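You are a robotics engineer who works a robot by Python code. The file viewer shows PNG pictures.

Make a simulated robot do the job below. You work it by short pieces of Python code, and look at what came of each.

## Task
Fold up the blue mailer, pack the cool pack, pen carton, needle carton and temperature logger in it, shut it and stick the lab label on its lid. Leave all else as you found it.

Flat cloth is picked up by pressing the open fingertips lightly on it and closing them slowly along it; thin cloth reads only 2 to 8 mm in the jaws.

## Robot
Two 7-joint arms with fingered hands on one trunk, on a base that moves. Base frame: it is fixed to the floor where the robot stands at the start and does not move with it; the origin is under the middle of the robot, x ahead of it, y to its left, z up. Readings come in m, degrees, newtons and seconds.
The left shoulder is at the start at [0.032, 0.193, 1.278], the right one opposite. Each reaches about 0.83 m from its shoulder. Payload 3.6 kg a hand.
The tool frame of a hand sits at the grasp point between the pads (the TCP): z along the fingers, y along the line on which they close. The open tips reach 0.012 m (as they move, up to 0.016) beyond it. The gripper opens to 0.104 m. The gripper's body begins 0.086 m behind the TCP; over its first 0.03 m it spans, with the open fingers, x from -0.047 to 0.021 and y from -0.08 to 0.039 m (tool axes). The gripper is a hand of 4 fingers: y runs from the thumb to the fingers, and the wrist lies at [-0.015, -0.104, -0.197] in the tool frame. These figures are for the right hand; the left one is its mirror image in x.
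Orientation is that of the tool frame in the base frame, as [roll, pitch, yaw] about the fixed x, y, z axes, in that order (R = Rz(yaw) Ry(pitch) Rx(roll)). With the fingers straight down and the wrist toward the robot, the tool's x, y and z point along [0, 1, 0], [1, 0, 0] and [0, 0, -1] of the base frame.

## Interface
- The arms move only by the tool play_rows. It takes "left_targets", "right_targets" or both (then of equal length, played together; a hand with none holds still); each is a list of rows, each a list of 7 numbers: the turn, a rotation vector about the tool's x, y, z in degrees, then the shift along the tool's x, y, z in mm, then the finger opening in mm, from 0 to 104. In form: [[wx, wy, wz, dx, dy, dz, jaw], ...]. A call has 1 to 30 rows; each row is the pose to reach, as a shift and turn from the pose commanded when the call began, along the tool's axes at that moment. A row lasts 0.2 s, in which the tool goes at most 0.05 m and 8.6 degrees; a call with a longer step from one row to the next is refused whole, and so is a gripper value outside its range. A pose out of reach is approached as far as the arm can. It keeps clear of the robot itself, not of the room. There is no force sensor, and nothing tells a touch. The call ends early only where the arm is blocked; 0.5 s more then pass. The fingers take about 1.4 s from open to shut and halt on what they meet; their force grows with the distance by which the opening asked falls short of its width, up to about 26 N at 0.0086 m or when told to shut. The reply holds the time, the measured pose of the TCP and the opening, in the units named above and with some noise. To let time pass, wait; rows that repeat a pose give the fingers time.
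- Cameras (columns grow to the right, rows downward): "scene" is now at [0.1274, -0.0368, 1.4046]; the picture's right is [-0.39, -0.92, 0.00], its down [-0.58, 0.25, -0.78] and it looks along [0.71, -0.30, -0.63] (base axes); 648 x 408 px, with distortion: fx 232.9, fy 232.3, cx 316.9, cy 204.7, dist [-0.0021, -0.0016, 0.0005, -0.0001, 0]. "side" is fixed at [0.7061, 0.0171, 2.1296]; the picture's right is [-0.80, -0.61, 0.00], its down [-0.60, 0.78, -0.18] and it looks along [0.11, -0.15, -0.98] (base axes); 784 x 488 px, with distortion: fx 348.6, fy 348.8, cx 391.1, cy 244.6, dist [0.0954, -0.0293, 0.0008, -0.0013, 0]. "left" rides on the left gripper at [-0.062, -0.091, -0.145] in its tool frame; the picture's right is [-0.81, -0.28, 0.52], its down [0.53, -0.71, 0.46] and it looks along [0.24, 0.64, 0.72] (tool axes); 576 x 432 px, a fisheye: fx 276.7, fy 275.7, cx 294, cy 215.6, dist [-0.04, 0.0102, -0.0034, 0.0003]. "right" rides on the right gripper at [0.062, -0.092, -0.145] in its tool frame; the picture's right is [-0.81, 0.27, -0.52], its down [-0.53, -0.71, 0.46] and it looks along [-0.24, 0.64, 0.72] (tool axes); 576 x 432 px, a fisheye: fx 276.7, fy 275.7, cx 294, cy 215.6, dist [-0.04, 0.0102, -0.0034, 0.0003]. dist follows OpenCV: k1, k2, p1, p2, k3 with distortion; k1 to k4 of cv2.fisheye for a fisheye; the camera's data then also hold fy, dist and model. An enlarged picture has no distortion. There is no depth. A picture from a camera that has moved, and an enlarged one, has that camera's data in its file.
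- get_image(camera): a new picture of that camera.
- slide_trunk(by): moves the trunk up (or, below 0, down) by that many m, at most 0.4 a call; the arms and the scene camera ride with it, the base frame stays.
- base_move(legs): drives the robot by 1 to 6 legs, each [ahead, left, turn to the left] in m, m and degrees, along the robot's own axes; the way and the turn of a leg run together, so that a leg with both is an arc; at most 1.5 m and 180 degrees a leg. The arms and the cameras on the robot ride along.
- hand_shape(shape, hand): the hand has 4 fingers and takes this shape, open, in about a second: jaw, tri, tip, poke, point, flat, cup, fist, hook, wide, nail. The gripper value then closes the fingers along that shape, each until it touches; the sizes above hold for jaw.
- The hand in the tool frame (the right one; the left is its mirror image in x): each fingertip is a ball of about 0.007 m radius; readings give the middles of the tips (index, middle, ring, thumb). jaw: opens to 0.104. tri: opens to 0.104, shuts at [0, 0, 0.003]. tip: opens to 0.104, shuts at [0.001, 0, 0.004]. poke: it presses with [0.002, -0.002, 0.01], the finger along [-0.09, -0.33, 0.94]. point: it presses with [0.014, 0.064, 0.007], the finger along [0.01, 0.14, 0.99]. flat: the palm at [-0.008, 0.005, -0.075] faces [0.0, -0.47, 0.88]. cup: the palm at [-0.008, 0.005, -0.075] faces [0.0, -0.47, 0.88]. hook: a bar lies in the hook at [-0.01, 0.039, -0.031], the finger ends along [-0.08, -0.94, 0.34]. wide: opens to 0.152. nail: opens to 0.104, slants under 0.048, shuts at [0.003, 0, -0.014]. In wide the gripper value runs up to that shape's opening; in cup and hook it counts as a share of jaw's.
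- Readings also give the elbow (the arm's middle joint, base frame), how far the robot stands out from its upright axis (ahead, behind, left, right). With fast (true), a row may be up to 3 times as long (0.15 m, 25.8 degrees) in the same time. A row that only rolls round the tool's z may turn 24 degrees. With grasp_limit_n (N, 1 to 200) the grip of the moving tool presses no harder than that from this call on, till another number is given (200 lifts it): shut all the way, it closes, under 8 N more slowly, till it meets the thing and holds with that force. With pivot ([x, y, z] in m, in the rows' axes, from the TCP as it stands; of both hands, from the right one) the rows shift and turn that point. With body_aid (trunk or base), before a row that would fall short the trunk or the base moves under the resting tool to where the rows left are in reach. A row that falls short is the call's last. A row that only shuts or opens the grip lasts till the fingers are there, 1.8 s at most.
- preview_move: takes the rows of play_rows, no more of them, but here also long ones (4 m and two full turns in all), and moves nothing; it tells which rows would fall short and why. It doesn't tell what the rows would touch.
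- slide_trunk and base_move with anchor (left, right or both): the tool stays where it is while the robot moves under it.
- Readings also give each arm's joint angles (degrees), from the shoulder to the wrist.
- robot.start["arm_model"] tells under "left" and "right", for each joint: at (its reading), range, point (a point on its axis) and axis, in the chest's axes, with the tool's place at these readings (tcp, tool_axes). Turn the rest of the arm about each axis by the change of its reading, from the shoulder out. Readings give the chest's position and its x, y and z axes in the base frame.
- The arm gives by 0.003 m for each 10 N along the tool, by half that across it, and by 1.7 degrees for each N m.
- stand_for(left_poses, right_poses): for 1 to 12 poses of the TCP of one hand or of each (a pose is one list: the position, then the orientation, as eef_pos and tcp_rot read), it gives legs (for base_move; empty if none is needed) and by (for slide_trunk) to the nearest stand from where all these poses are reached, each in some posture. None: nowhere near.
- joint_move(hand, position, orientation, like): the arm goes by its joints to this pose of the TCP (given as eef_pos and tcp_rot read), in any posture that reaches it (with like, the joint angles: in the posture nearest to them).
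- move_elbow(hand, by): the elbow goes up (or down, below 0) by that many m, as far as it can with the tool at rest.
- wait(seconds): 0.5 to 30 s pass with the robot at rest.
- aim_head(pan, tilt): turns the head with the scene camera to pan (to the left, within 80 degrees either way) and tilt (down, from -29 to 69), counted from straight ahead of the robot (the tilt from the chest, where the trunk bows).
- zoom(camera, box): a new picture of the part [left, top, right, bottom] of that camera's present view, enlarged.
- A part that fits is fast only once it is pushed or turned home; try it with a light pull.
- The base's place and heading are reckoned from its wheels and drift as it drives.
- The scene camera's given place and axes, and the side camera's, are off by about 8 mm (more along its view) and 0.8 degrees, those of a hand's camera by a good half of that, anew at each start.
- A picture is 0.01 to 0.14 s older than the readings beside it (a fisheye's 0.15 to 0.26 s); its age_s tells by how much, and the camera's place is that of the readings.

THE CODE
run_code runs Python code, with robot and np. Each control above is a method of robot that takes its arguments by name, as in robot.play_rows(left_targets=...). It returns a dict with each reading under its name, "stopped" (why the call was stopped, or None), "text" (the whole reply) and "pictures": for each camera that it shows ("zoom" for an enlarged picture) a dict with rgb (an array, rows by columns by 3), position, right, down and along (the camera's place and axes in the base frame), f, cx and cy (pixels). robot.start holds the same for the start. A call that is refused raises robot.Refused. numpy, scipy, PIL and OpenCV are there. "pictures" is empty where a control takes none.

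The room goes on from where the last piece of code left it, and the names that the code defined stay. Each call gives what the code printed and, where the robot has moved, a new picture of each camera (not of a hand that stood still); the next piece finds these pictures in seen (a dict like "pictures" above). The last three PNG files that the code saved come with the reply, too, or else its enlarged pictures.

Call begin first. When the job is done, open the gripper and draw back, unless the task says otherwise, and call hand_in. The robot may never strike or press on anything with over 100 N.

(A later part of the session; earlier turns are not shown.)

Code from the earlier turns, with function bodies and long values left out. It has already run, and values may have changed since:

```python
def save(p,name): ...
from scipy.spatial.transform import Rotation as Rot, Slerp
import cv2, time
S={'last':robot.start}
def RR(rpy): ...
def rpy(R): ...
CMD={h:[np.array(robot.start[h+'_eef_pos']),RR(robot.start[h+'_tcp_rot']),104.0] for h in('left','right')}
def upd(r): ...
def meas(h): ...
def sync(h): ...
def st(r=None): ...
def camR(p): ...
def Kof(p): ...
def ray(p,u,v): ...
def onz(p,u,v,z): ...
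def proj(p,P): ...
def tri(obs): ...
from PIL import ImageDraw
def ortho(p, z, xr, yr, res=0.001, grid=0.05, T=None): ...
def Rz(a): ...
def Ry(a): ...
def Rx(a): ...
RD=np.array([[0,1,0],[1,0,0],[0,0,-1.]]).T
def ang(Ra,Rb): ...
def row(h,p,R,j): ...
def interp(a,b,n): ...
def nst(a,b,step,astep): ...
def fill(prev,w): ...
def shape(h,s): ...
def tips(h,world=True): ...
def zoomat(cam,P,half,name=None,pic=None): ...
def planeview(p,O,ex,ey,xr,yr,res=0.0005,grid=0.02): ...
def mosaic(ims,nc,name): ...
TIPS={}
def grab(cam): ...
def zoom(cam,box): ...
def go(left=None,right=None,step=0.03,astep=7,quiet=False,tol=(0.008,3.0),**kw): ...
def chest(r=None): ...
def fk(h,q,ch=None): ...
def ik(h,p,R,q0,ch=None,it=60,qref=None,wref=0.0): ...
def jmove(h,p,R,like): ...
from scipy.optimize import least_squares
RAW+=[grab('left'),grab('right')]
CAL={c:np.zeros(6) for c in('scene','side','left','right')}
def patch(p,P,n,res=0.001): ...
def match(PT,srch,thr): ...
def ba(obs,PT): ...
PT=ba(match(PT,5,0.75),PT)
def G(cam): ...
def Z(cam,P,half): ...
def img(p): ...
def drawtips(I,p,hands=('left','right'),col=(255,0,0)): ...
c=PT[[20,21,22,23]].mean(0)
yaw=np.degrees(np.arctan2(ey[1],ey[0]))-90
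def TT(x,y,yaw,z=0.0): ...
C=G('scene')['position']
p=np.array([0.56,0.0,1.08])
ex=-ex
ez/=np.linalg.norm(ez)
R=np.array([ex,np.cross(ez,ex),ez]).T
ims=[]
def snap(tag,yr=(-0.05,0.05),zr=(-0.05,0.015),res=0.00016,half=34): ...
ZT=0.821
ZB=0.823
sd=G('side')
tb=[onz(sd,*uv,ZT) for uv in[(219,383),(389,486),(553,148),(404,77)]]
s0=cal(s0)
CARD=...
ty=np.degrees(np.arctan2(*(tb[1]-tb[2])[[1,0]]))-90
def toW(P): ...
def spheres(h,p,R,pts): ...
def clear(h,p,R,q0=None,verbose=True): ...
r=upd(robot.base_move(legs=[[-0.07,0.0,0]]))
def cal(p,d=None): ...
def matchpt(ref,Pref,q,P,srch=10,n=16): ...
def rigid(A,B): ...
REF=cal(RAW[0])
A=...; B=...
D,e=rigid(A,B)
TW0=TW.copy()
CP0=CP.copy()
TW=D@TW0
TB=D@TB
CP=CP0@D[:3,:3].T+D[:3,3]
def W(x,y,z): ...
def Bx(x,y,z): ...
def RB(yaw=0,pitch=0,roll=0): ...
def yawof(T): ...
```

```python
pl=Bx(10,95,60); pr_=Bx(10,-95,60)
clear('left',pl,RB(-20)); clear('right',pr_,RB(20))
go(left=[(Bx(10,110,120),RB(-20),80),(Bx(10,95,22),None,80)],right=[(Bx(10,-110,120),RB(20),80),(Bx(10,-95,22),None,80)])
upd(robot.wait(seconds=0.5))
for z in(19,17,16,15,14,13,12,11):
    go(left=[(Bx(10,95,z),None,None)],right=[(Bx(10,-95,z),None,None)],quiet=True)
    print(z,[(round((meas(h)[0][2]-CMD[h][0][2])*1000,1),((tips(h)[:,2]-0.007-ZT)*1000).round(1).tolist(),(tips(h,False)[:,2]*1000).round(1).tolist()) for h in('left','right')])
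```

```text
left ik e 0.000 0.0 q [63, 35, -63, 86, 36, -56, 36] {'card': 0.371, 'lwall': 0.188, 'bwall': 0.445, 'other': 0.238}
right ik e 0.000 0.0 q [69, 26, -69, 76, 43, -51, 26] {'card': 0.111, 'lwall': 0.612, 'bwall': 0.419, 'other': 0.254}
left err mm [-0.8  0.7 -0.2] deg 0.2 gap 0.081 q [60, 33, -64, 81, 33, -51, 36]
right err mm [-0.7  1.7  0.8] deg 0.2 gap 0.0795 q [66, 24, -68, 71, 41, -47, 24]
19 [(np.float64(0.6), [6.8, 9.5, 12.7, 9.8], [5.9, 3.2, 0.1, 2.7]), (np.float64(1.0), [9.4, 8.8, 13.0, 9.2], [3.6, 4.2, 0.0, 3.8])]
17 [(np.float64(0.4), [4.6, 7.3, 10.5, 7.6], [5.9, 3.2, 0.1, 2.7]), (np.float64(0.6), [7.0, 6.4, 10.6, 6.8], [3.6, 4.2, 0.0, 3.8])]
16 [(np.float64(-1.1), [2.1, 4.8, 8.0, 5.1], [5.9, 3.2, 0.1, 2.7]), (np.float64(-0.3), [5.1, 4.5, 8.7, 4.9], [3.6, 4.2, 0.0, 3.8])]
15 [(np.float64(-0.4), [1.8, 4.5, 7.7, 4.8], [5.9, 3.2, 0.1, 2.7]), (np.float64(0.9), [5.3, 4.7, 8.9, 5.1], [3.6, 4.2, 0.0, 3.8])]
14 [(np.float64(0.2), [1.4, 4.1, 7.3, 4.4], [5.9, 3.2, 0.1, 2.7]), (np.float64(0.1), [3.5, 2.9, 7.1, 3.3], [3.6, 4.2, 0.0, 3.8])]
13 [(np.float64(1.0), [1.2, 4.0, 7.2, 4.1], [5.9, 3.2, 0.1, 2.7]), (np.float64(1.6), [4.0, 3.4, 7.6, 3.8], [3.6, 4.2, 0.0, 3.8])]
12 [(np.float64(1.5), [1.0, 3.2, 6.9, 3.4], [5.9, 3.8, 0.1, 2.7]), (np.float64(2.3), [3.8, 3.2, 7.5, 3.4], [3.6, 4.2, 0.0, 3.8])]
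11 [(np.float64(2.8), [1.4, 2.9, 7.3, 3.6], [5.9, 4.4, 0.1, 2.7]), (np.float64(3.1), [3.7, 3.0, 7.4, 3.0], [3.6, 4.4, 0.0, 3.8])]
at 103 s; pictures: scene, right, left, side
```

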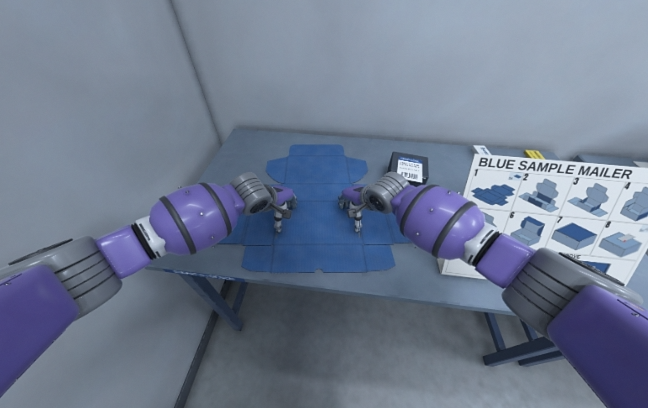

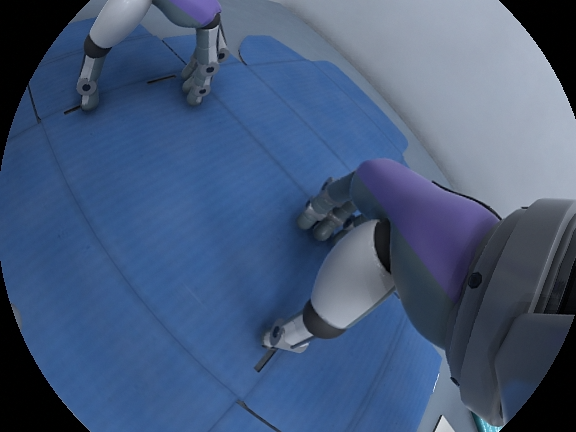

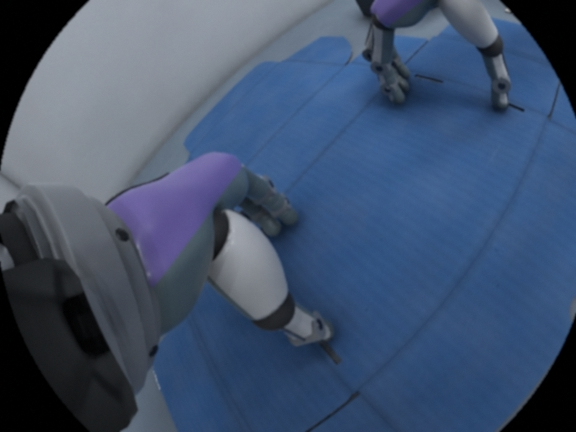

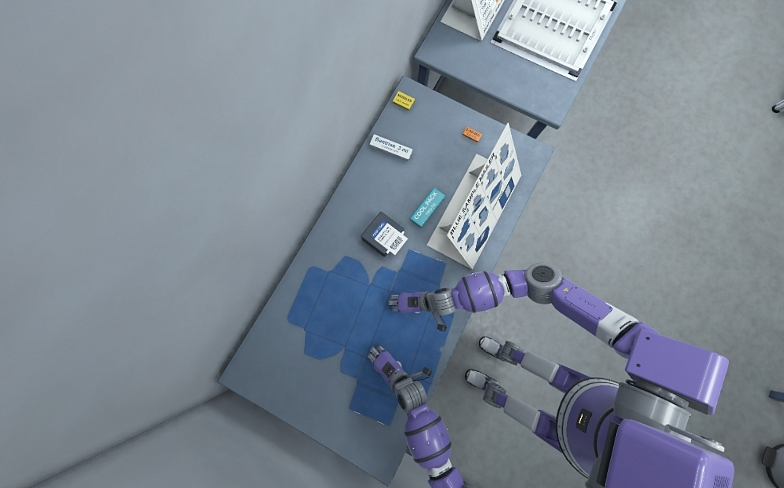

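```python
def carry(T1,hands,n=None,step=0.012,dz=0):
    """move the hands rigidly with the box from TB to T1"""
    global TB
    y0,y1=yawof(TB),yawof(T1); d=np.linalg.norm(T1[:3,3]-TB[:3,3]); n=n or int(np.ceil(max(d/step,abs(y1-y0)/2.5,1)))
    w={h:[] for h in hands}
    for i in range(1,n+1):
        t=i/n; c=TB[:3,3]+(T1[:3,3]-TB[:3,3])*t; M=TT(c[0],c[1],y0+(y1-y0)*t)@np.linalg.inv(TB)
        for h in hands: w[h].append((M[:3,:3]@CMD[h][0]+M[:3,3],M[:3,:3]@CMD[h][1],None))
    go(**w); TB=T1.copy()
def TBW(x,y,a=0): return TW@TT(x,y,a)
go(left=[(Bx(10,95,12.3),None,None)],right=[(Bx(10,-95,12.3),None,None)],quiet=True)
carry(TBW(0.118,-0.425,0),('left','right'))
go(left=[(Bx(10,95,50),None,None),(Bx(-30,230,150),RB(0),None)],right=[(Bx(10,-95,50),None,None),(Bx(-50,-200,150),RB(0),None)])
# box model
def panels(a):
    """a: dict of fold angles; returns polygons in box mm"""
    g=lambda k:a.get(k,0.0)
    def H(p,ax,deg):
        M=np.eye(4); R=Rot.from_rotvec(np.array(ax,float)*np.radians(deg)).as_matrix(); p=np.array(p,float); M[:3,:3]=R; M[:3,3]=p-R@p; return M
    z=1.5; T={'base':np.eye(4)}; P={'base':[(-82,-126),(82,-126),(82,126),(-82,126)]}
    T['F']=H((-82,0,z),(0,1,0),g('F')); P['F']=[(-82,-123),(-164,-123),(-164,123),(-82,123)]
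    T['B']=H((82,0,z),(0,-1,0),g('B')); P['B']=[(82,-123),(165,-123),(165,123),(82,123)]
    T['lid']=T['B']@H((165,0,z),(0,-1,0),g('lid')); P['lid']=[(165,-114),(324,-114),(324,114),(165,114)]
    T['tuck']=T['lid']@H((324,0,z),(0,-1,0),g('tuck')); P['tuck']=[(324,-110),(385,-110),(397,-102),(401,-88),(401,88),(397,102),(385,110),(324,110)]
    for n,s in(('L',1),('R',-1)):
        T['F'+n]=T['F']@H((0,123*s,z),(s,0,0),g('F'+n)); P['F'+n]=[(-85,123*s),(-85,199*s),(-147,199*s),(-159,175*s),(-162,123*s)]
        T['B'+n]=T['B']@H((0,123*s,z),(s,0,0),g('B'+n)); P['B'+n]=[(85,123*s),(85,199*s),(147,199*s),(159,175*s),(162,123*s)]
        T['D'+n]=T['lid']@H((0,114*s,z),(s,0,0),g('D'+n)); P['D'+n]=[(167,114*s),(172,132*s),(186,152*s),(210,173*s),(236,188*s),(292,188*s),(318,114*s)]
        T['S'+n]=H((0,126*s,z),(s,0,0),g('S'+n)); P['S'+n]=[(-82,126*s),(-82,209*s),(82,209*s),(82,126*s)]
        T['T'+n]=T['S'+n]@H((0,209*s,z),(s,0,0),g('I'+n)/2); P['T'+n]=[(-80,209*s),(-80,215*s),(80,215*s),(80,209*s)]
        T['I'+n]=T['T'+n]@H((0,215*s,z),(s,0,0),g('I'+n)/2); P['I'+n]=[(-79,215*s),(-75,296*s),(75,296*s),(79,215*s)]
    return {k:np.array([(T[k]@[x,y,z+1,1])[:3] for x,y in P[k]]) for k in P},T
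ANG={}
def overlay(p,a=None,col=(255,60,60),only=None):
    I=img(p); d=ImageDraw.Draw(I)
    for k,poly in panels(ANG if a is None else a)[0].items():
        if only and k not in only: continue
        pts=np.concatenate([np.linspace(poly[i],poly[(i+1)%len(poly)],9)[:-1] for i in range(len(poly))])
        Q=np.array([Bx(*q) for q in pts]); ok=(Q-p['position'])@p['along']>0.02
        for (u,v),o in zip(proj(p,Q),ok):
            if o: d.ellipse([u-1,v-1,u+1,v+1],fill=col)
    return I
FB=(PT-TT(c[0],c[1],yaw)[:3,3])@TT(c[0],c[1],yaw)[:3,:3]
TB0=TT(c[0],c[1],yaw)
def patchT(p,T,P,n,res=0.001):
    g=np.arange(-n,n+1)*res; X,Y=np.meshgrid(g,g,indexing='ij'); Q=(np.stack([X.ravel(),Y.ravel(),0*X.ravel()],1)+P)@T[:3,:3].T+T[:3,3]
    uv=proj(p,Q).astype(np.float32); H,W_=p['rgb'].shape[:2]; c=uv[len(uv)//2]
    if not(5<c[0]<W_-5 and 5<c[1]<H-5): return None
    im=cv2.remap(p['rgb'],uv[:,0].reshape(X.shape),uv[:,1].reshape(X.shape),cv2.INTER_LINEAR).astype(np.float32)+5
    f=np.stack([np.log(im[...,0]),np.log(im[...,2])],2); f=cv2.GaussianBlur(f,(0,0),1.0)
    return f-cv2.GaussianBlur(f,(0,0),8)
def locate(pics,idx=None,srch=12,thr=0.75,n=16):
    global TB
    A=[];B=[]
    for q in pics:
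        for j in(idx or range(len(FB))):
            T=patchT(REF,TB0,FB[j],n+10); I=patchT(q,TB,FB[j],n+srch)
            if I is None: continue
            m=cv2.matchTemplate(I,T[10:-10,10:-10],cv2.TM_CCOEFF_NORMED); a,b=np.unravel_index(m.argmax(),m.shape)
            if m[a,b]>thr and min(a,b)>0 and max(a,b)<2*srch: A.append(FB[j]); B.append(FB[j]+np.array([a-srch,b-srch,0])*0.001)
    if len(A)<3: print('locate failed',len(A)); return
    M,e=rigid(A,B); TB=TB@M; print('n',len(A),'shift',M[:2,3]*1000,'turn %.2f'%yawof(M),'res %.2f'%e,'W',toW(TB[:3,3])[0,:2],'yaw %.2f'%(yawof(TB)-yawof(TW)))
z1=Z('side',Bx(80,0,0),100); z2=Z('scene',Bx(0,0,0),80); locate([z1,z2]); overlay(z1).save('a.png')
```

```text
left err mm [-1.2  0.8  1.7] deg 0.2 gap 0.0795 q [54, 43, -64, 96, 34, -48, 34]
right err mm [-0.6  0.9  2.2] deg 0.3 gap 0.0791 q [54, 29, -67, 95, 21, -60, 46]
left err mm [-1.7 -0.9  0.5] deg 0.3 gap 0.0796 q [54, 69, -52, 118, 44, -62, 49]
right err mm [-0.2 -0.1  0.8] deg 0.3 gap 0.0798 q [55, 49, -56, 129, 27, -88, 65]
locate failed 0
at 108 s; pictures: scene, right, left, side, a.png
```

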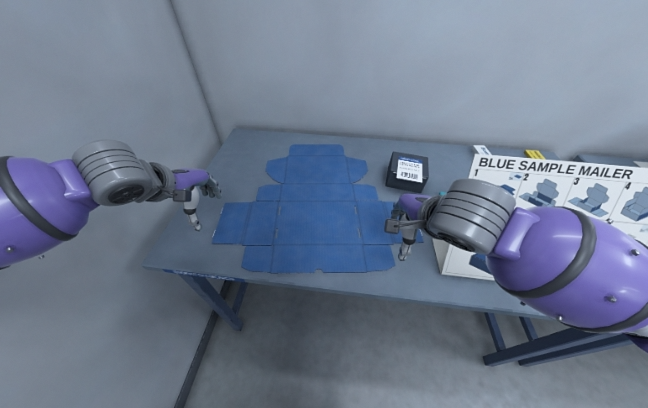

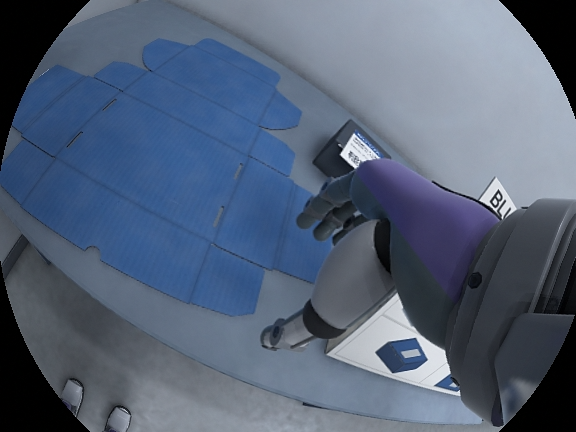

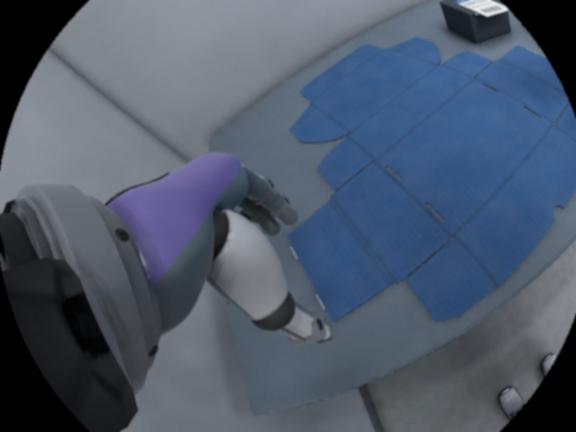

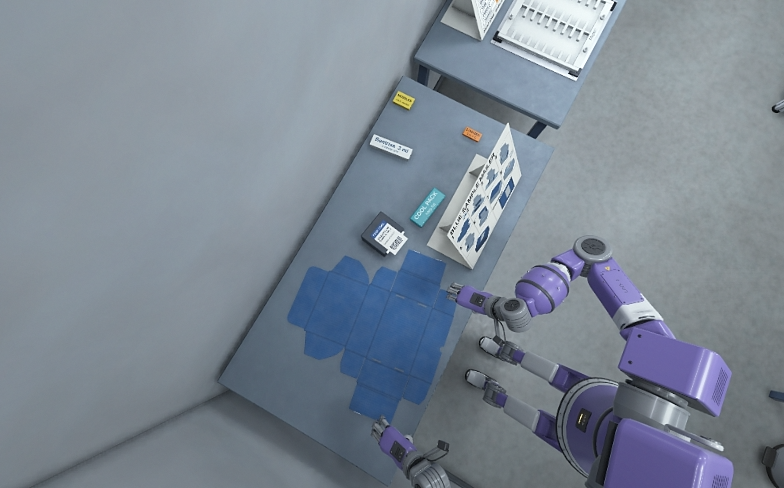

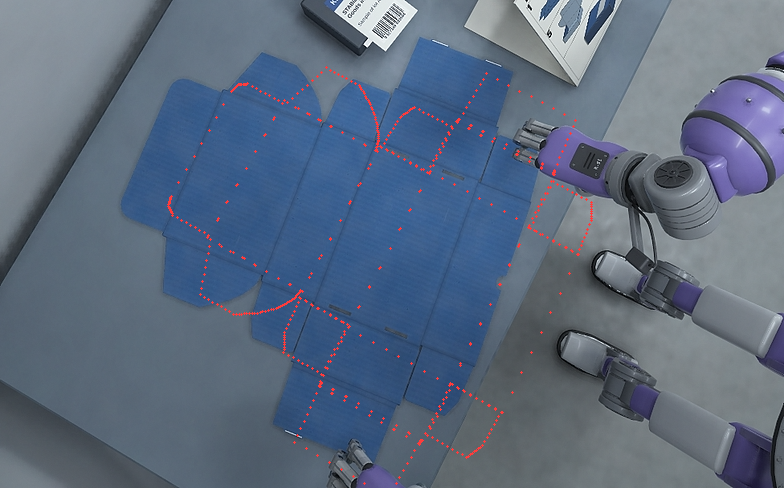

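```python
TB=D@TB0; locate([z1,z2])
shape('left','flat'); shape('right','flat'); upd(robot.wait(seconds=0.7))
print(tips('left',False)*1000,tips('right',False)*1000)
def at(h,P,R,loc):
    """TCP pose that puts the tool-frame point loc (mm, right hand; mirrored for left) at P"""
    l=np.array(loc,float)*0.001*[1 if h=='right' else -1,1,1]; return np.array(P)-R@l
MID=(-11,104,-17)
def flatpose(h,x,y,z,yaw): R=RB(yaw); return (at(h,Bx(x,y,z),R,MID),R,None)
go(left=[flatpose('left',40,100,80,-20),flatpose('left',40,90,20,-20)],right=[flatpose('right',40,-100,80,20),flatpose('right',40,-90,20,20)])
for z in(14,11,8,5):
    go(left=[flatpose('left',40,90,z,-20)],right=[flatpose('right',40,-90,z,20)],quiet=True)
    print(z,[(round(float(meas(h)[0][2]-CMD[h][0][2])*1000,1),((tips(h)[:,2]-0.007-ZT)*1000).round(1).tolist(),(tips(h,False)[:,2]*1000).round(1).tolist()) for h in('left','right')])
T0=TB.copy()
carry(TB@TT(-0.025,0,-2),('left','right'),step=0.006)
z1=Z('side',Bx(80,0,0),100); locate([z1],srch=32); overlay(z1).save('a.png')
```

```text
n 42 shift [-0.0496  0.0581] turn -0.00 res 0.05 W [ 0.1954 -0.439 ] yaw 7.42
[[-12.   97.3 -25.2]
 [  9.7 106.  -19.3]
 [ 33.6  98.2 -24. ]
 [-40.9  56.9 -46.9]] [[ 12.5  95.9 -23.7]
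 [-11.7 106.7 -20.3]
 [-32.5  98.2 -23.7]
 [ 40.1  56.1 -47.2]]
left err mm [-0.5  0.   0.2] deg 0.3 gap 0.0 q [51, 42, -64, 97, 25, -53, 45]
right err mm [-1.4  0.4  1.1] deg 0.3 gap 0.0961 q [56, 34, -66, 89, 33, -49, 31]
14 [(0.6, [16.0, 9.7, 14.5, 37.3], [-25.6, -19.3, -24.0, -46.9]), (0.1, [14.3, 9.3, 14.1, 37.6], [-23.8, -18.8, -23.7, -47.2])]
11 [(0.6, [13.0, 6.7, 11.5, 34.3], [-25.6, -19.3, -24.0, -46.9]), (0.5, [11.5, 6.4, 11.2, 35.0], [-23.8, -18.8, -23.7, -47.2])]
8 [(0.2, [9.6, 3.3, 8.1, 30.9], [-25.6, -19.3, -24.0, -46.9]), (-0.1, [7.9, 2.8, 7.7, 31.3], [-23.8, -18.8, -23.7, -47.2])]
5 [(-0.2, [6.2, 0.9, 4.8, 27.4], [-25.6, -20.2, -24.0, -46.9]), (1.6, [6.8, 3.0, 6.5, 30.2], [-23.8, -20.1, -23.7, -47.2])]
left err mm [-0.7  0.4  1.3] deg 0.3 gap 0.0 q [48, 43, -64, 99, 22, -50, 45]
right err mm [-0.8  0.3  1.6] deg 0.3 gap 0.0961 q [51, 36, -65, 94, 26, -50, 37]
n 17 shift [25.2006  0.7298] turn 1.93 res 0.29 W [ 0.1956 -0.4391] yaw 7.35
at 117 s; pictures: scene, right, left, side, a.png
```

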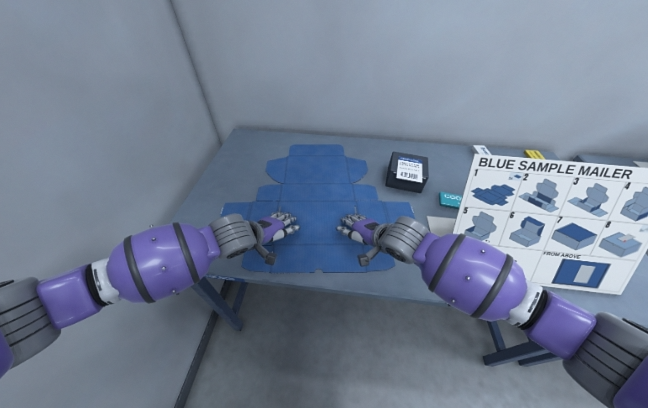

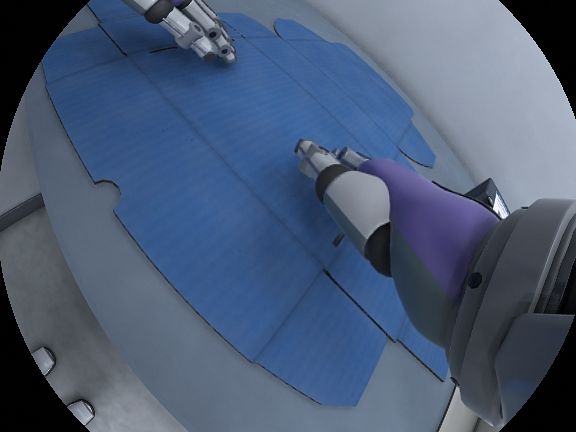

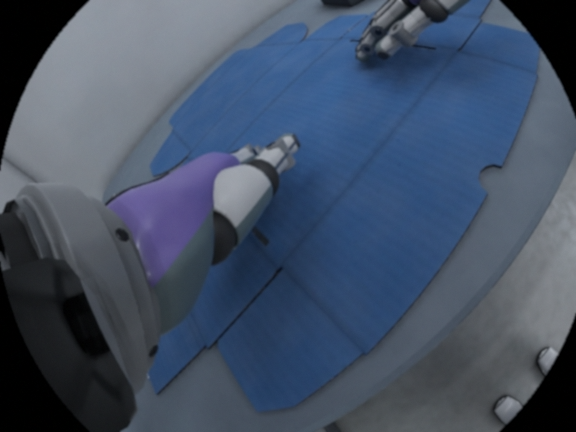

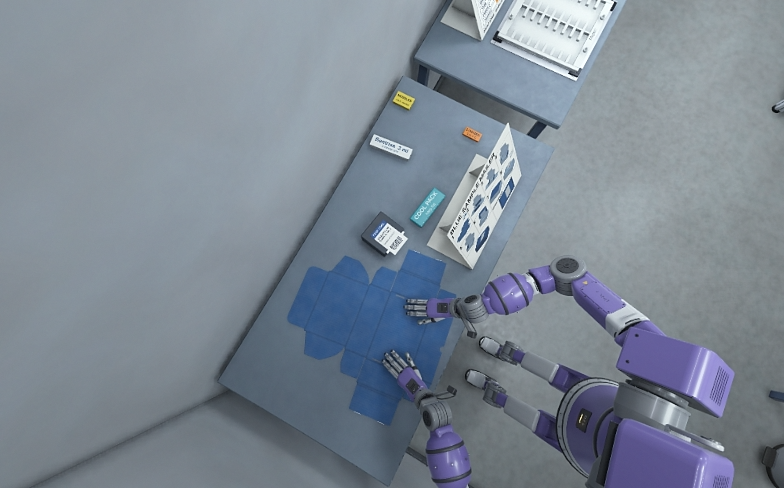

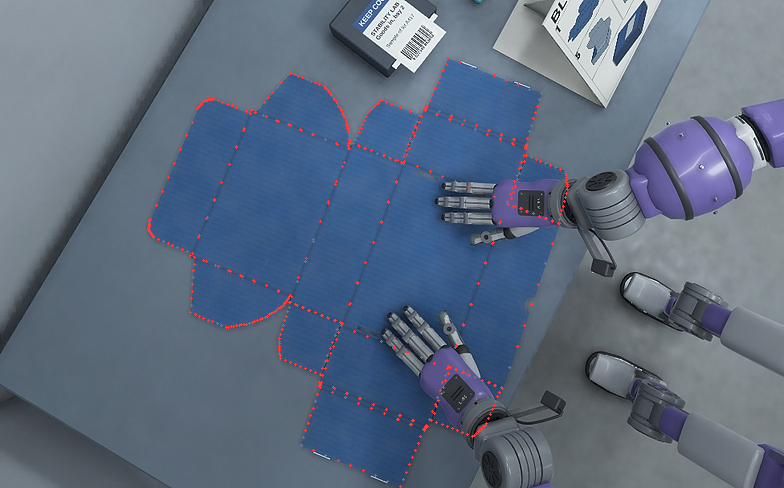

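```python
a=Z('right',Bx(-164,0,1),36); b=Z('right',Bx(-150,-190,1),45); c_=Z('right',Bx(-82,-200,1),36); d_=Z('right',Bx(-164,150,1),36)
e_=Z('right',Bx(200,-170,1),36); f_=Z('left',Bx(-82,290,1),45)
mosaic([img(x) for x in(a,b,c_,d_,e_,f_)],3,'a.png')
go(left=[flatpose('left',20,110,80,-20)],right=[flatpose('right',20,-110,80,20)])
```

```text
left err mm [-0.7 -0.1  1. ] deg 0.2 gap 0.0 q [53, 50, -62, 110, 30, -59, 46]
right err mm [-2.8 -1.4  0.9] deg 0.3 gap 0.0961 q [57, 42, -63, 103, 36, -57, 33]
at 118 s; pictures: scene, right, left, side, a.png
```

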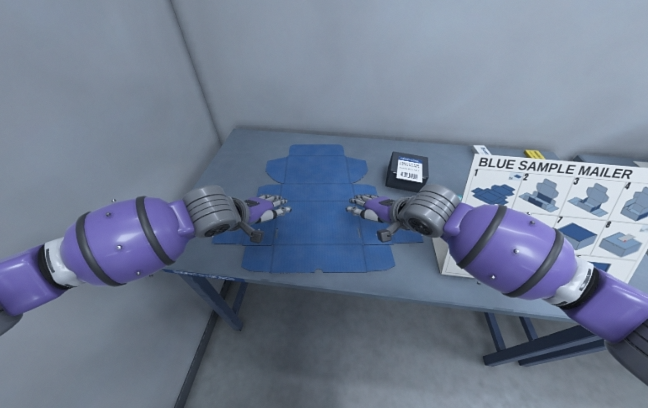

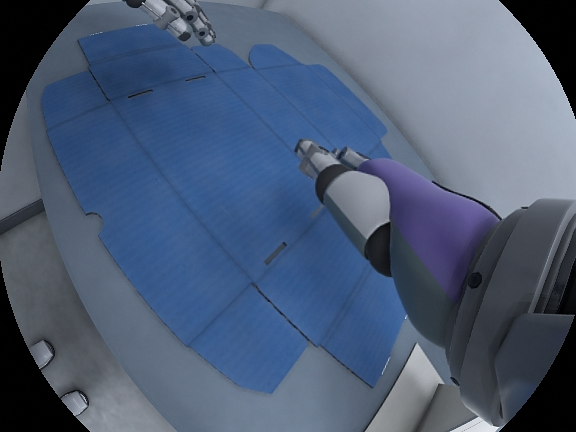

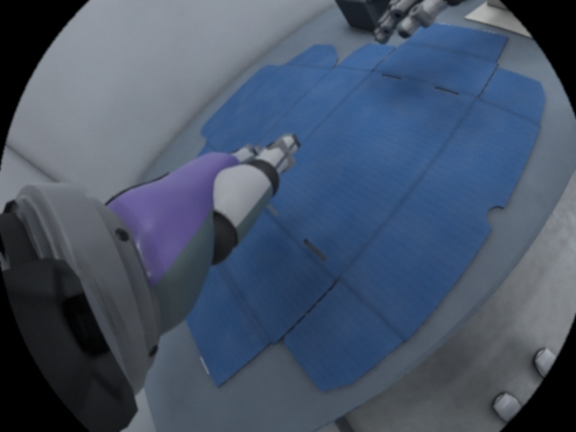

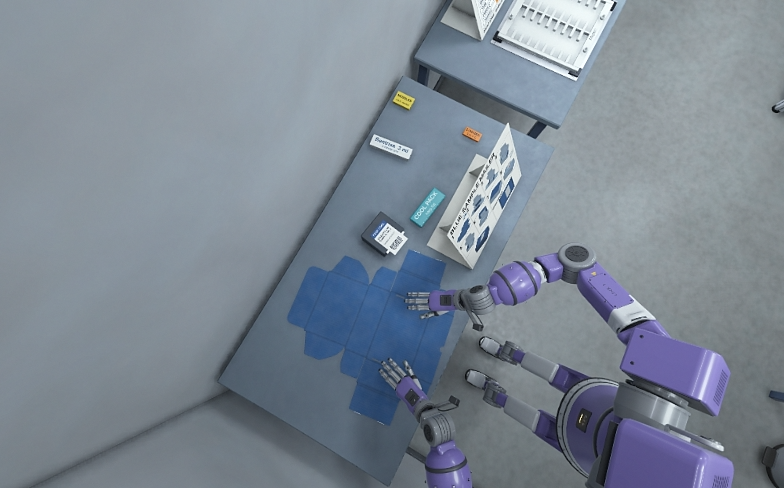

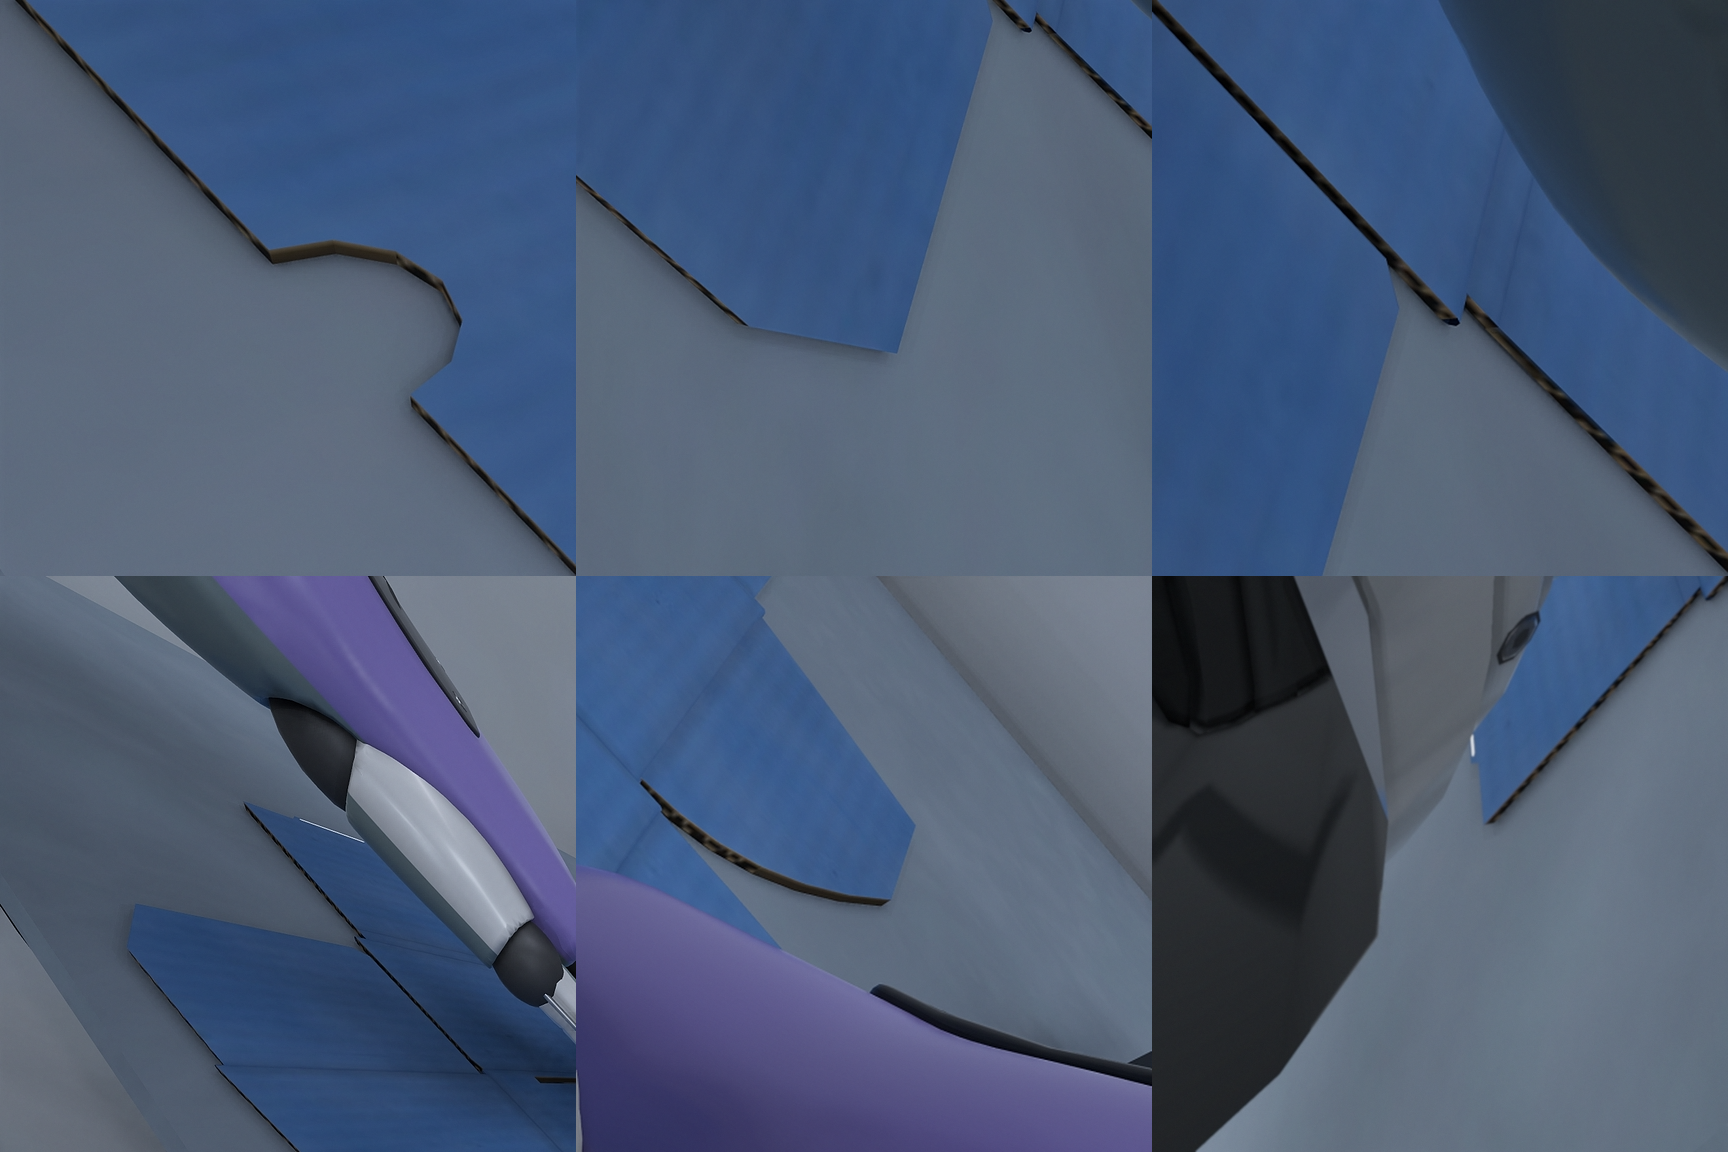

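```python
go(left=[flatpose('left',20,130,130,-20)],right=[flatpose('right',-20,-110,130,20)],quiet=True)
shape('left','jaw'); shape('right','nail')
go(left=[(None,None,20)],right=[(None,None,45)],quiet=True)
clear('left',Bx(45,70,12),RB(-50))
go(left=[(Bx(45,70,80),RB(-50),20),(Bx(45,70,20),None,None)])
go(left=[(Bx(45,70,10.5),None,None)],step=0.004)
TN=(1,-27,-5.3)   # thumb nail tip in nail shape, gap 45
def thumb(h,x,y,z,yaw=0,pitch=3,loc=TN): R=RB(yaw,pitch); return (at(h,Bx(x,y,z),R,loc),R,None)
clear('right',*thumb('right',-172,-50,5)[:2])
go(right=[thumb('right',-172,-50,60),thumb('right',-172,-50,6)])
def dz(h): 
    return float((meas(h)[0][2]-CMD[h][0][2])*1000)
for z in(3,2,1,0,-1,-2):
    go(right=[thumb('right',-172,-50,z)],quiet=True); print(z,round(dz('right'),1),(tips('right',False)[[0,3]]*1000).round(1).tolist())
a=Z('right',Bx(-168,-50,3),40); b=Z('left',Bx(-168,-50,3),40); mosaic([img(a),img(b)],2,'a.png')
```

```text
left ik e 0.000 0.0 q [70, 24, -70, 54, 77, -41, -25] {'card': 0.388, 'lwall': 0.24, 'bwall': 0.406, 'other': 0.196}
left err mm [-1.9 -0.1  0.9] deg 0.3 gap 0.0213 q [68, 24, -64, 57, 72, -44, -24]
left err mm [-0.1 -0.   3.7] deg 0.3 gap 0.0217 q [68, 23, -64, 54, 73, -43, -26]
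right ik e 0.000 0.0 q [43, 28, -67, 106, 0, -73, 66] {'card': 0.206, 'lwall': 0.55, 'bwall': 0.585, 'other': 0.139}
right err mm [ 0.3 -1.5  1.1] deg 0.2 gap 0.0441 q [45, 28, -69, 107, 1, -73, 67]
3 2.3 [[1.0, 29.8, -13.4], [1.1, -30.4, -16.0]]
2 1.7 [[1.0, 29.8, -13.4], [1.1, -30.4, -16.0]]
1 2.0 [[1.0, 29.8, -13.4], [1.1, -30.4, -16.0]]
0 1.4 [[1.0, 29.8, -13.4], [1.1, -30.4, -16.0]]
-1 2.4 [[1.0, 29.8, -13.4], [1.1, -30.4, -16.0]]
-2 2.4 [[1.0, 29.8, -13.4], [1.1, -30.4, -16.0]]
at 132 s; pictures: scene, right, left, side, a.png
```

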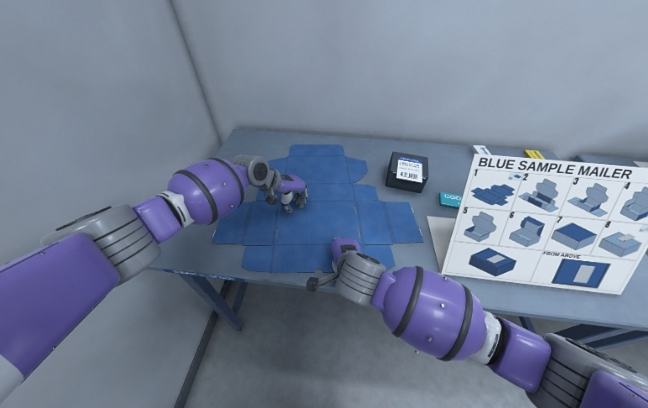

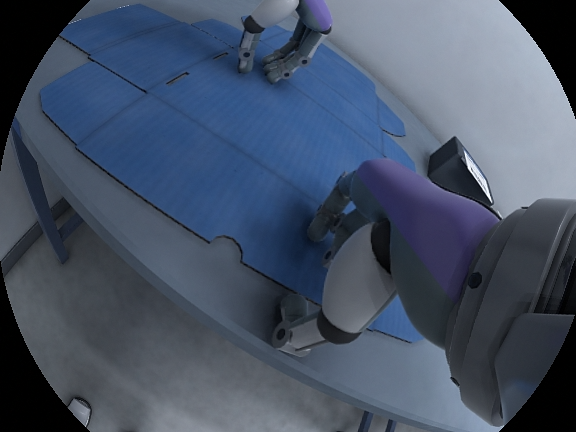

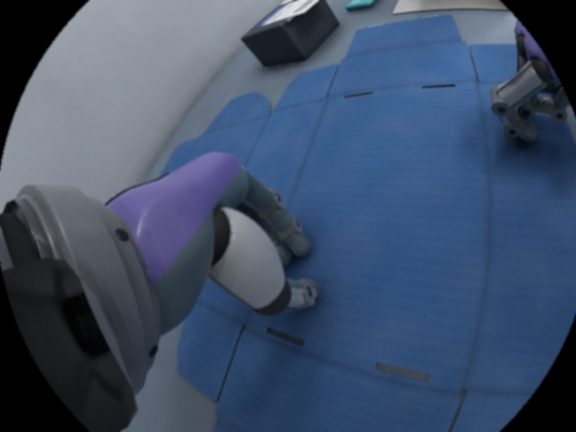

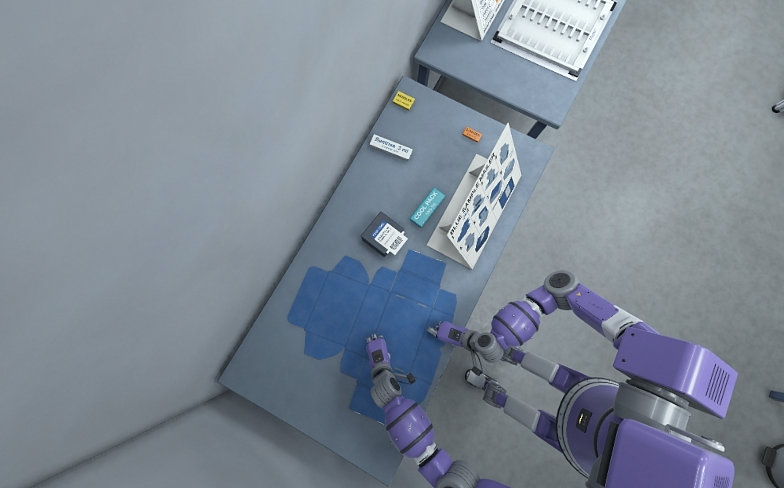

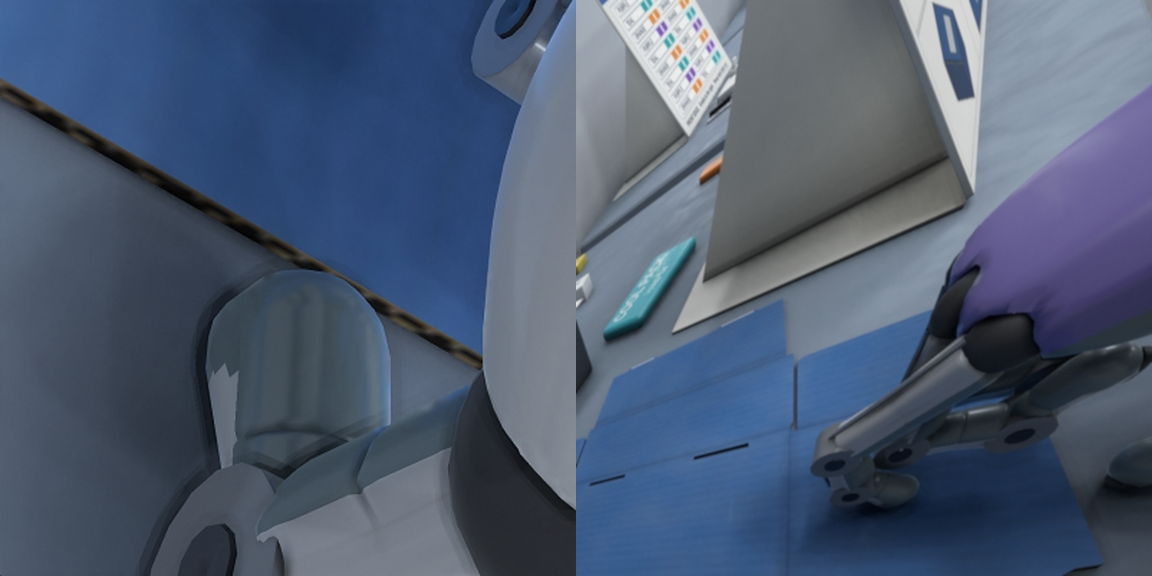

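```python
def toB(P): return ((np.atleast_2d(P)-TB[:3,3]-[0,0,ZT])@TB[:3,:3])*1000
def errB(h): return ((meas(h)[0]-CMD[h][0])@TB[:3,:3]*1000).round(1)
for z in(-3,-4):
    go(right=[thumb('right',-172,-50,z)],quiet=True); print(z,errB('right'),toB(tips('right')[[0,3]]).round(1).tolist())
ims=[]
for x in(-168,-165,-163,-161,-159):
    go(right=[thumb('right',x,-50,-3)],quiet=True); print(x,errB('right'),toB(tips('right')[[0,3]]).round(1).tolist())
    upd(robot.wait(seconds=0.5))
    ims.append(img(Z('right',Bx(-164,-44,3),36)).resize((400,400)))
mosaic(ims,3,'a.png')
```

```text
-3 [-1.   1.   3.4] [[-116.8, -48.9, 11.4], [-177.0, -49.0, 10.9]]
-4 [1.2 0.1 2. ] [[-114.6, -49.8, 9.1], [-174.8, -49.9, 8.4]]
-168 [-1.2  0.9  1.7] [[-113.3, -48.5, 10.4], [-173.2, -49.1, 9.2]]
-165 [-1.1  0.3  1.5] [[-109.8, -49.7, 9.0], [-170.1, -49.8, 8.9]]
-163 [-0.1  0.   1.7] [[-106.8, -50.4, 10.4], [-168.1, -50.2, 6.9]]
-161 [-1.9 -0.4  1.7] [[-107.6, -50.4, 10.4], [-165.6, -50.9, 8.4]]
-159 [-1.2 -0.9  1.8] [[-104.0, -50.6, 10.1], [-164.6, -51.7, 9.0]]
at 139 s; pictures: scene, right, side, a.png
```

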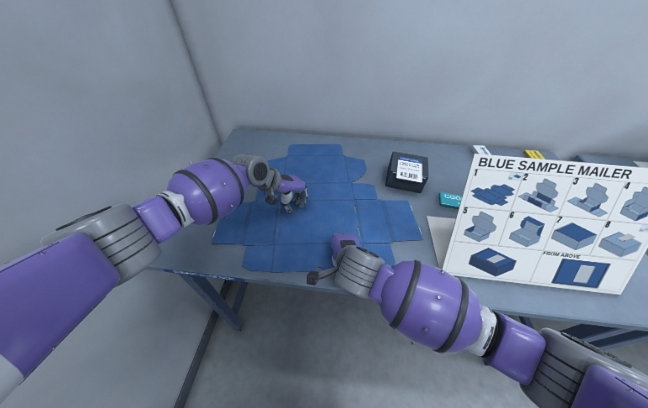

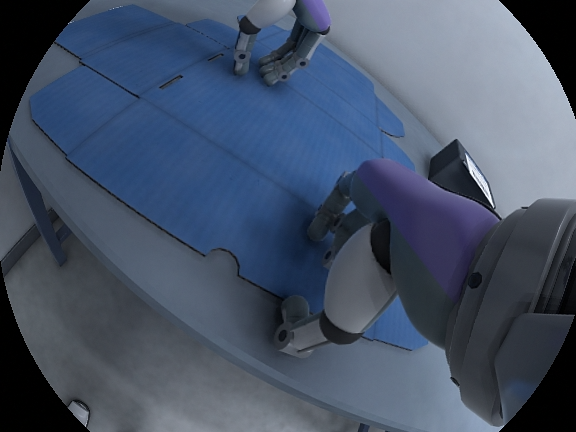

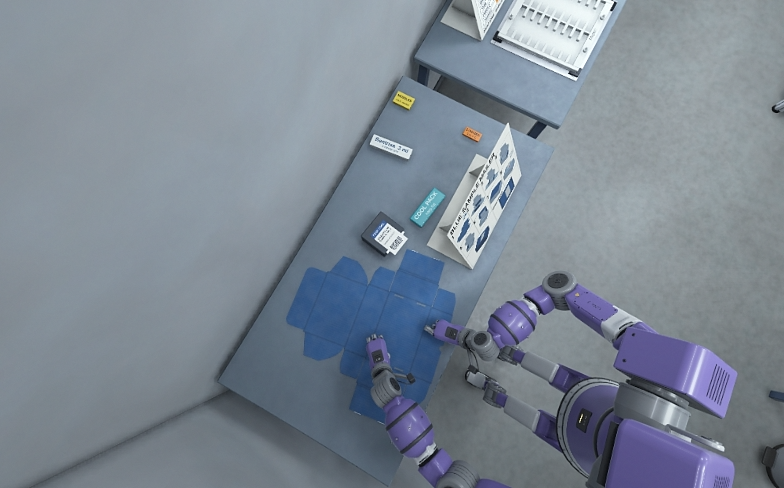

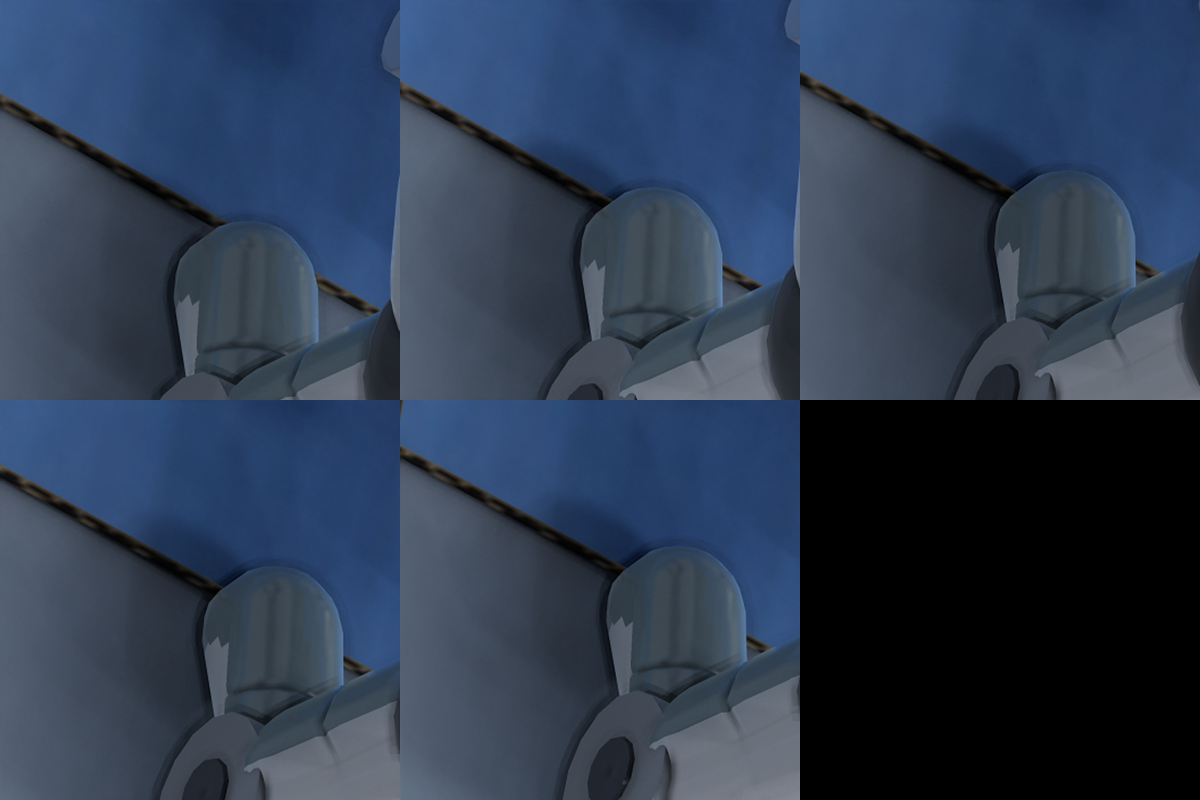

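```python
go(right=[thumb('right',-157.5,-50,0),thumb('right',-156,-50,5),thumb('right',-154,-50,12)],step=0.002)
upd(robot.wait(seconds=0.5))
a=Z('right',Bx(-160,-44,8),60); b=Z('left',Bx(-140,-50,3),50); mosaic([img(a),img(b)],2,'a.png')
locate([Z('side',Bx(80,0,0),100)],srch=20)
```

```text
right err mm [-0.3 -0.   1.3] deg 0.3 gap 0.0451 q [47, 28, -69, 104, 3, -73, 66]
n 20 shift [4.9908 0.0715] turn 1.58 res 0.23 W [ 0.2006 -0.4384] yaw 8.93
at 142 s; pictures: scene, right, side, a.png
```

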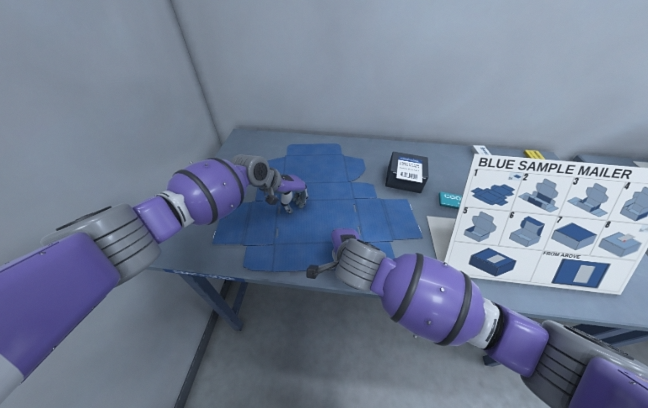

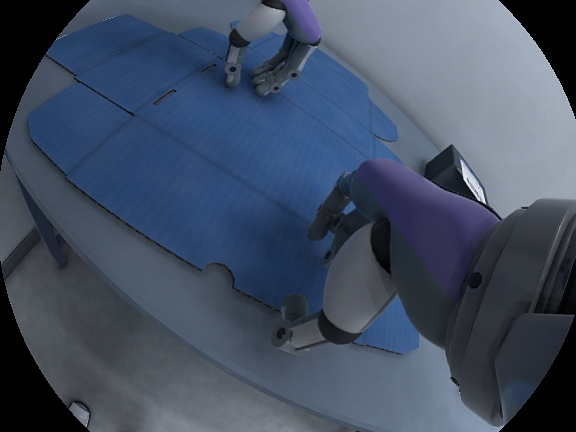

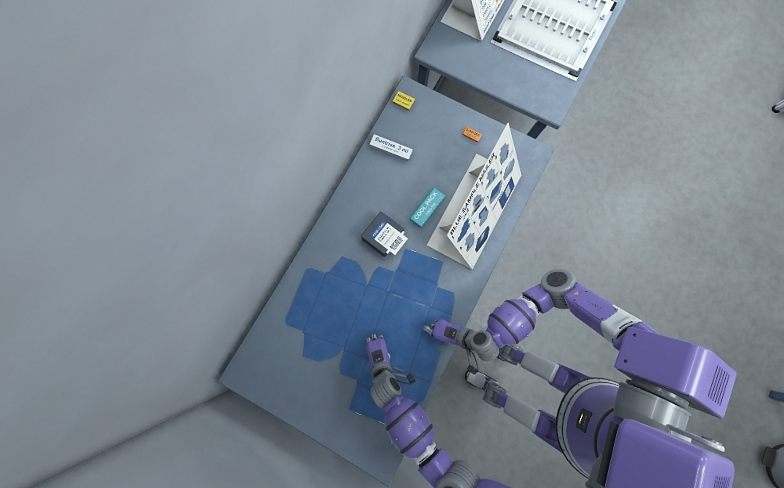

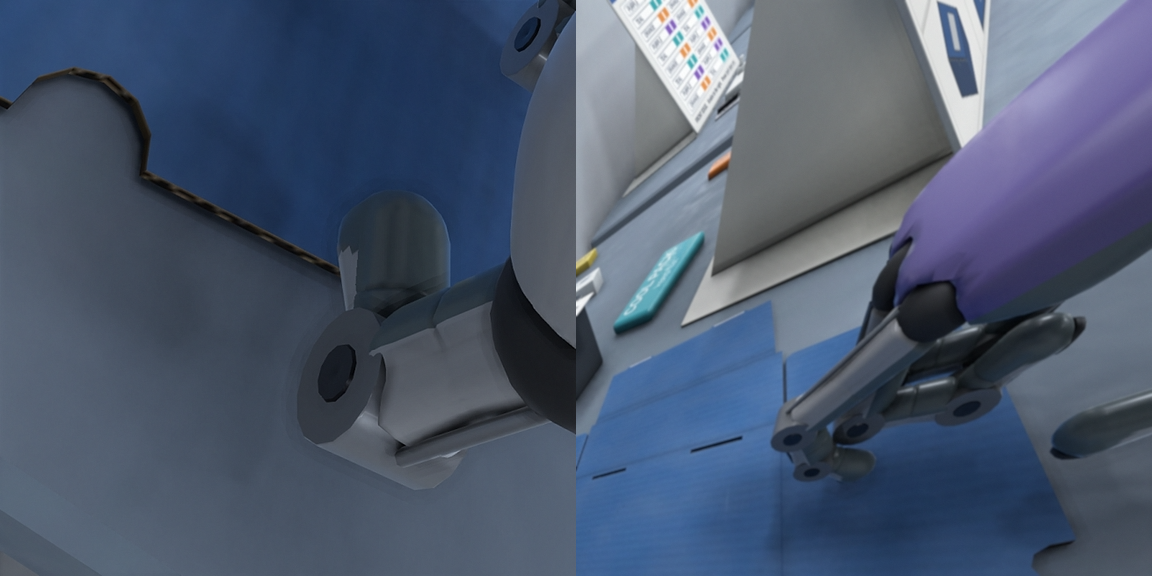

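```python
go(right=[thumb('right',-180,-50,25)],left=[(Bx(45,70,30),None,None)],quiet=True)
go(left=[(Bx(40,20,30),RB(-55),60)],quiet=True); upd(robot.wait(seconds=0.5))
go(left=[(Bx(40,20,8),None,None)],step=0.006)
go(right=[thumb('right',-172,22,25,-8),thumb('right',-172,22,3,-8)],quiet=True)
go(right=[thumb('right',-172,22,-3,-8)],step=0.002)
for x in(-166,-163,-161,-159):
    go(right=[thumb('right',x,22,-3,-8)],quiet=True); print(x,errB('right'),errB('left'),toB(tips('right')[[0,3]]).round(1).tolist())
ims=[img(Z('right',Bx(-164,22,3),45))]
go(right=[thumb('right',-158.5,22,0,-8),thumb('right',-158,22,4,-8),thumb('right',-157,22,9,-8)],step=0.002); upd(robot.wait(seconds=0.5))
print(errB('right'),errB('left'))
ims.append(img(Z('right',Bx(-164,22,8),45))); mosaic(ims,2,'a.png')
```

```text
left err mm [0.5 0.8 4.7] deg 0.4 gap 0.0588 q [70, 16, -66, 48, 74, -42, -29]
right err mm [-0.3  0.9  0.3] deg 0.3 gap 0.0444 q [45, 15, -71, 97, -5, -80, 73]
-166 [-1.4  1.8  0.7] [ 0.6 -0.7  5.8] [[-113.7, 16.0, 9.3], [-170.3, 24.9, 7.5]]
-163 [-2.9 -0.   0.6] [ 0.6 -0.6  5.8] [[-109.3, 14.4, 9.4], [-168.8, 23.2, 7.3]]
-161 [-4.1  1.1  0.7] [ 0.5 -0.6  5.8] [[-108.5, 15.6, 9.4], [-170.1, 23.8, 7.7]]
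-159 [-3.8  0.9  2.1] [ 0.5 -0.5  5.8] [[-106.1, 15.5, 10.8], [-167.4, 23.2, 7.3]]
right err mm [-0.7  1.4  0.8] deg 0.3 gap 0.0446 q [47, 14, -70, 96, -3, -81, 72]
[-0.4  1.7  0.9] [ 1.2 -0.4  5.8]
at 153 s; pictures: scene, right, left, side, a.png
```

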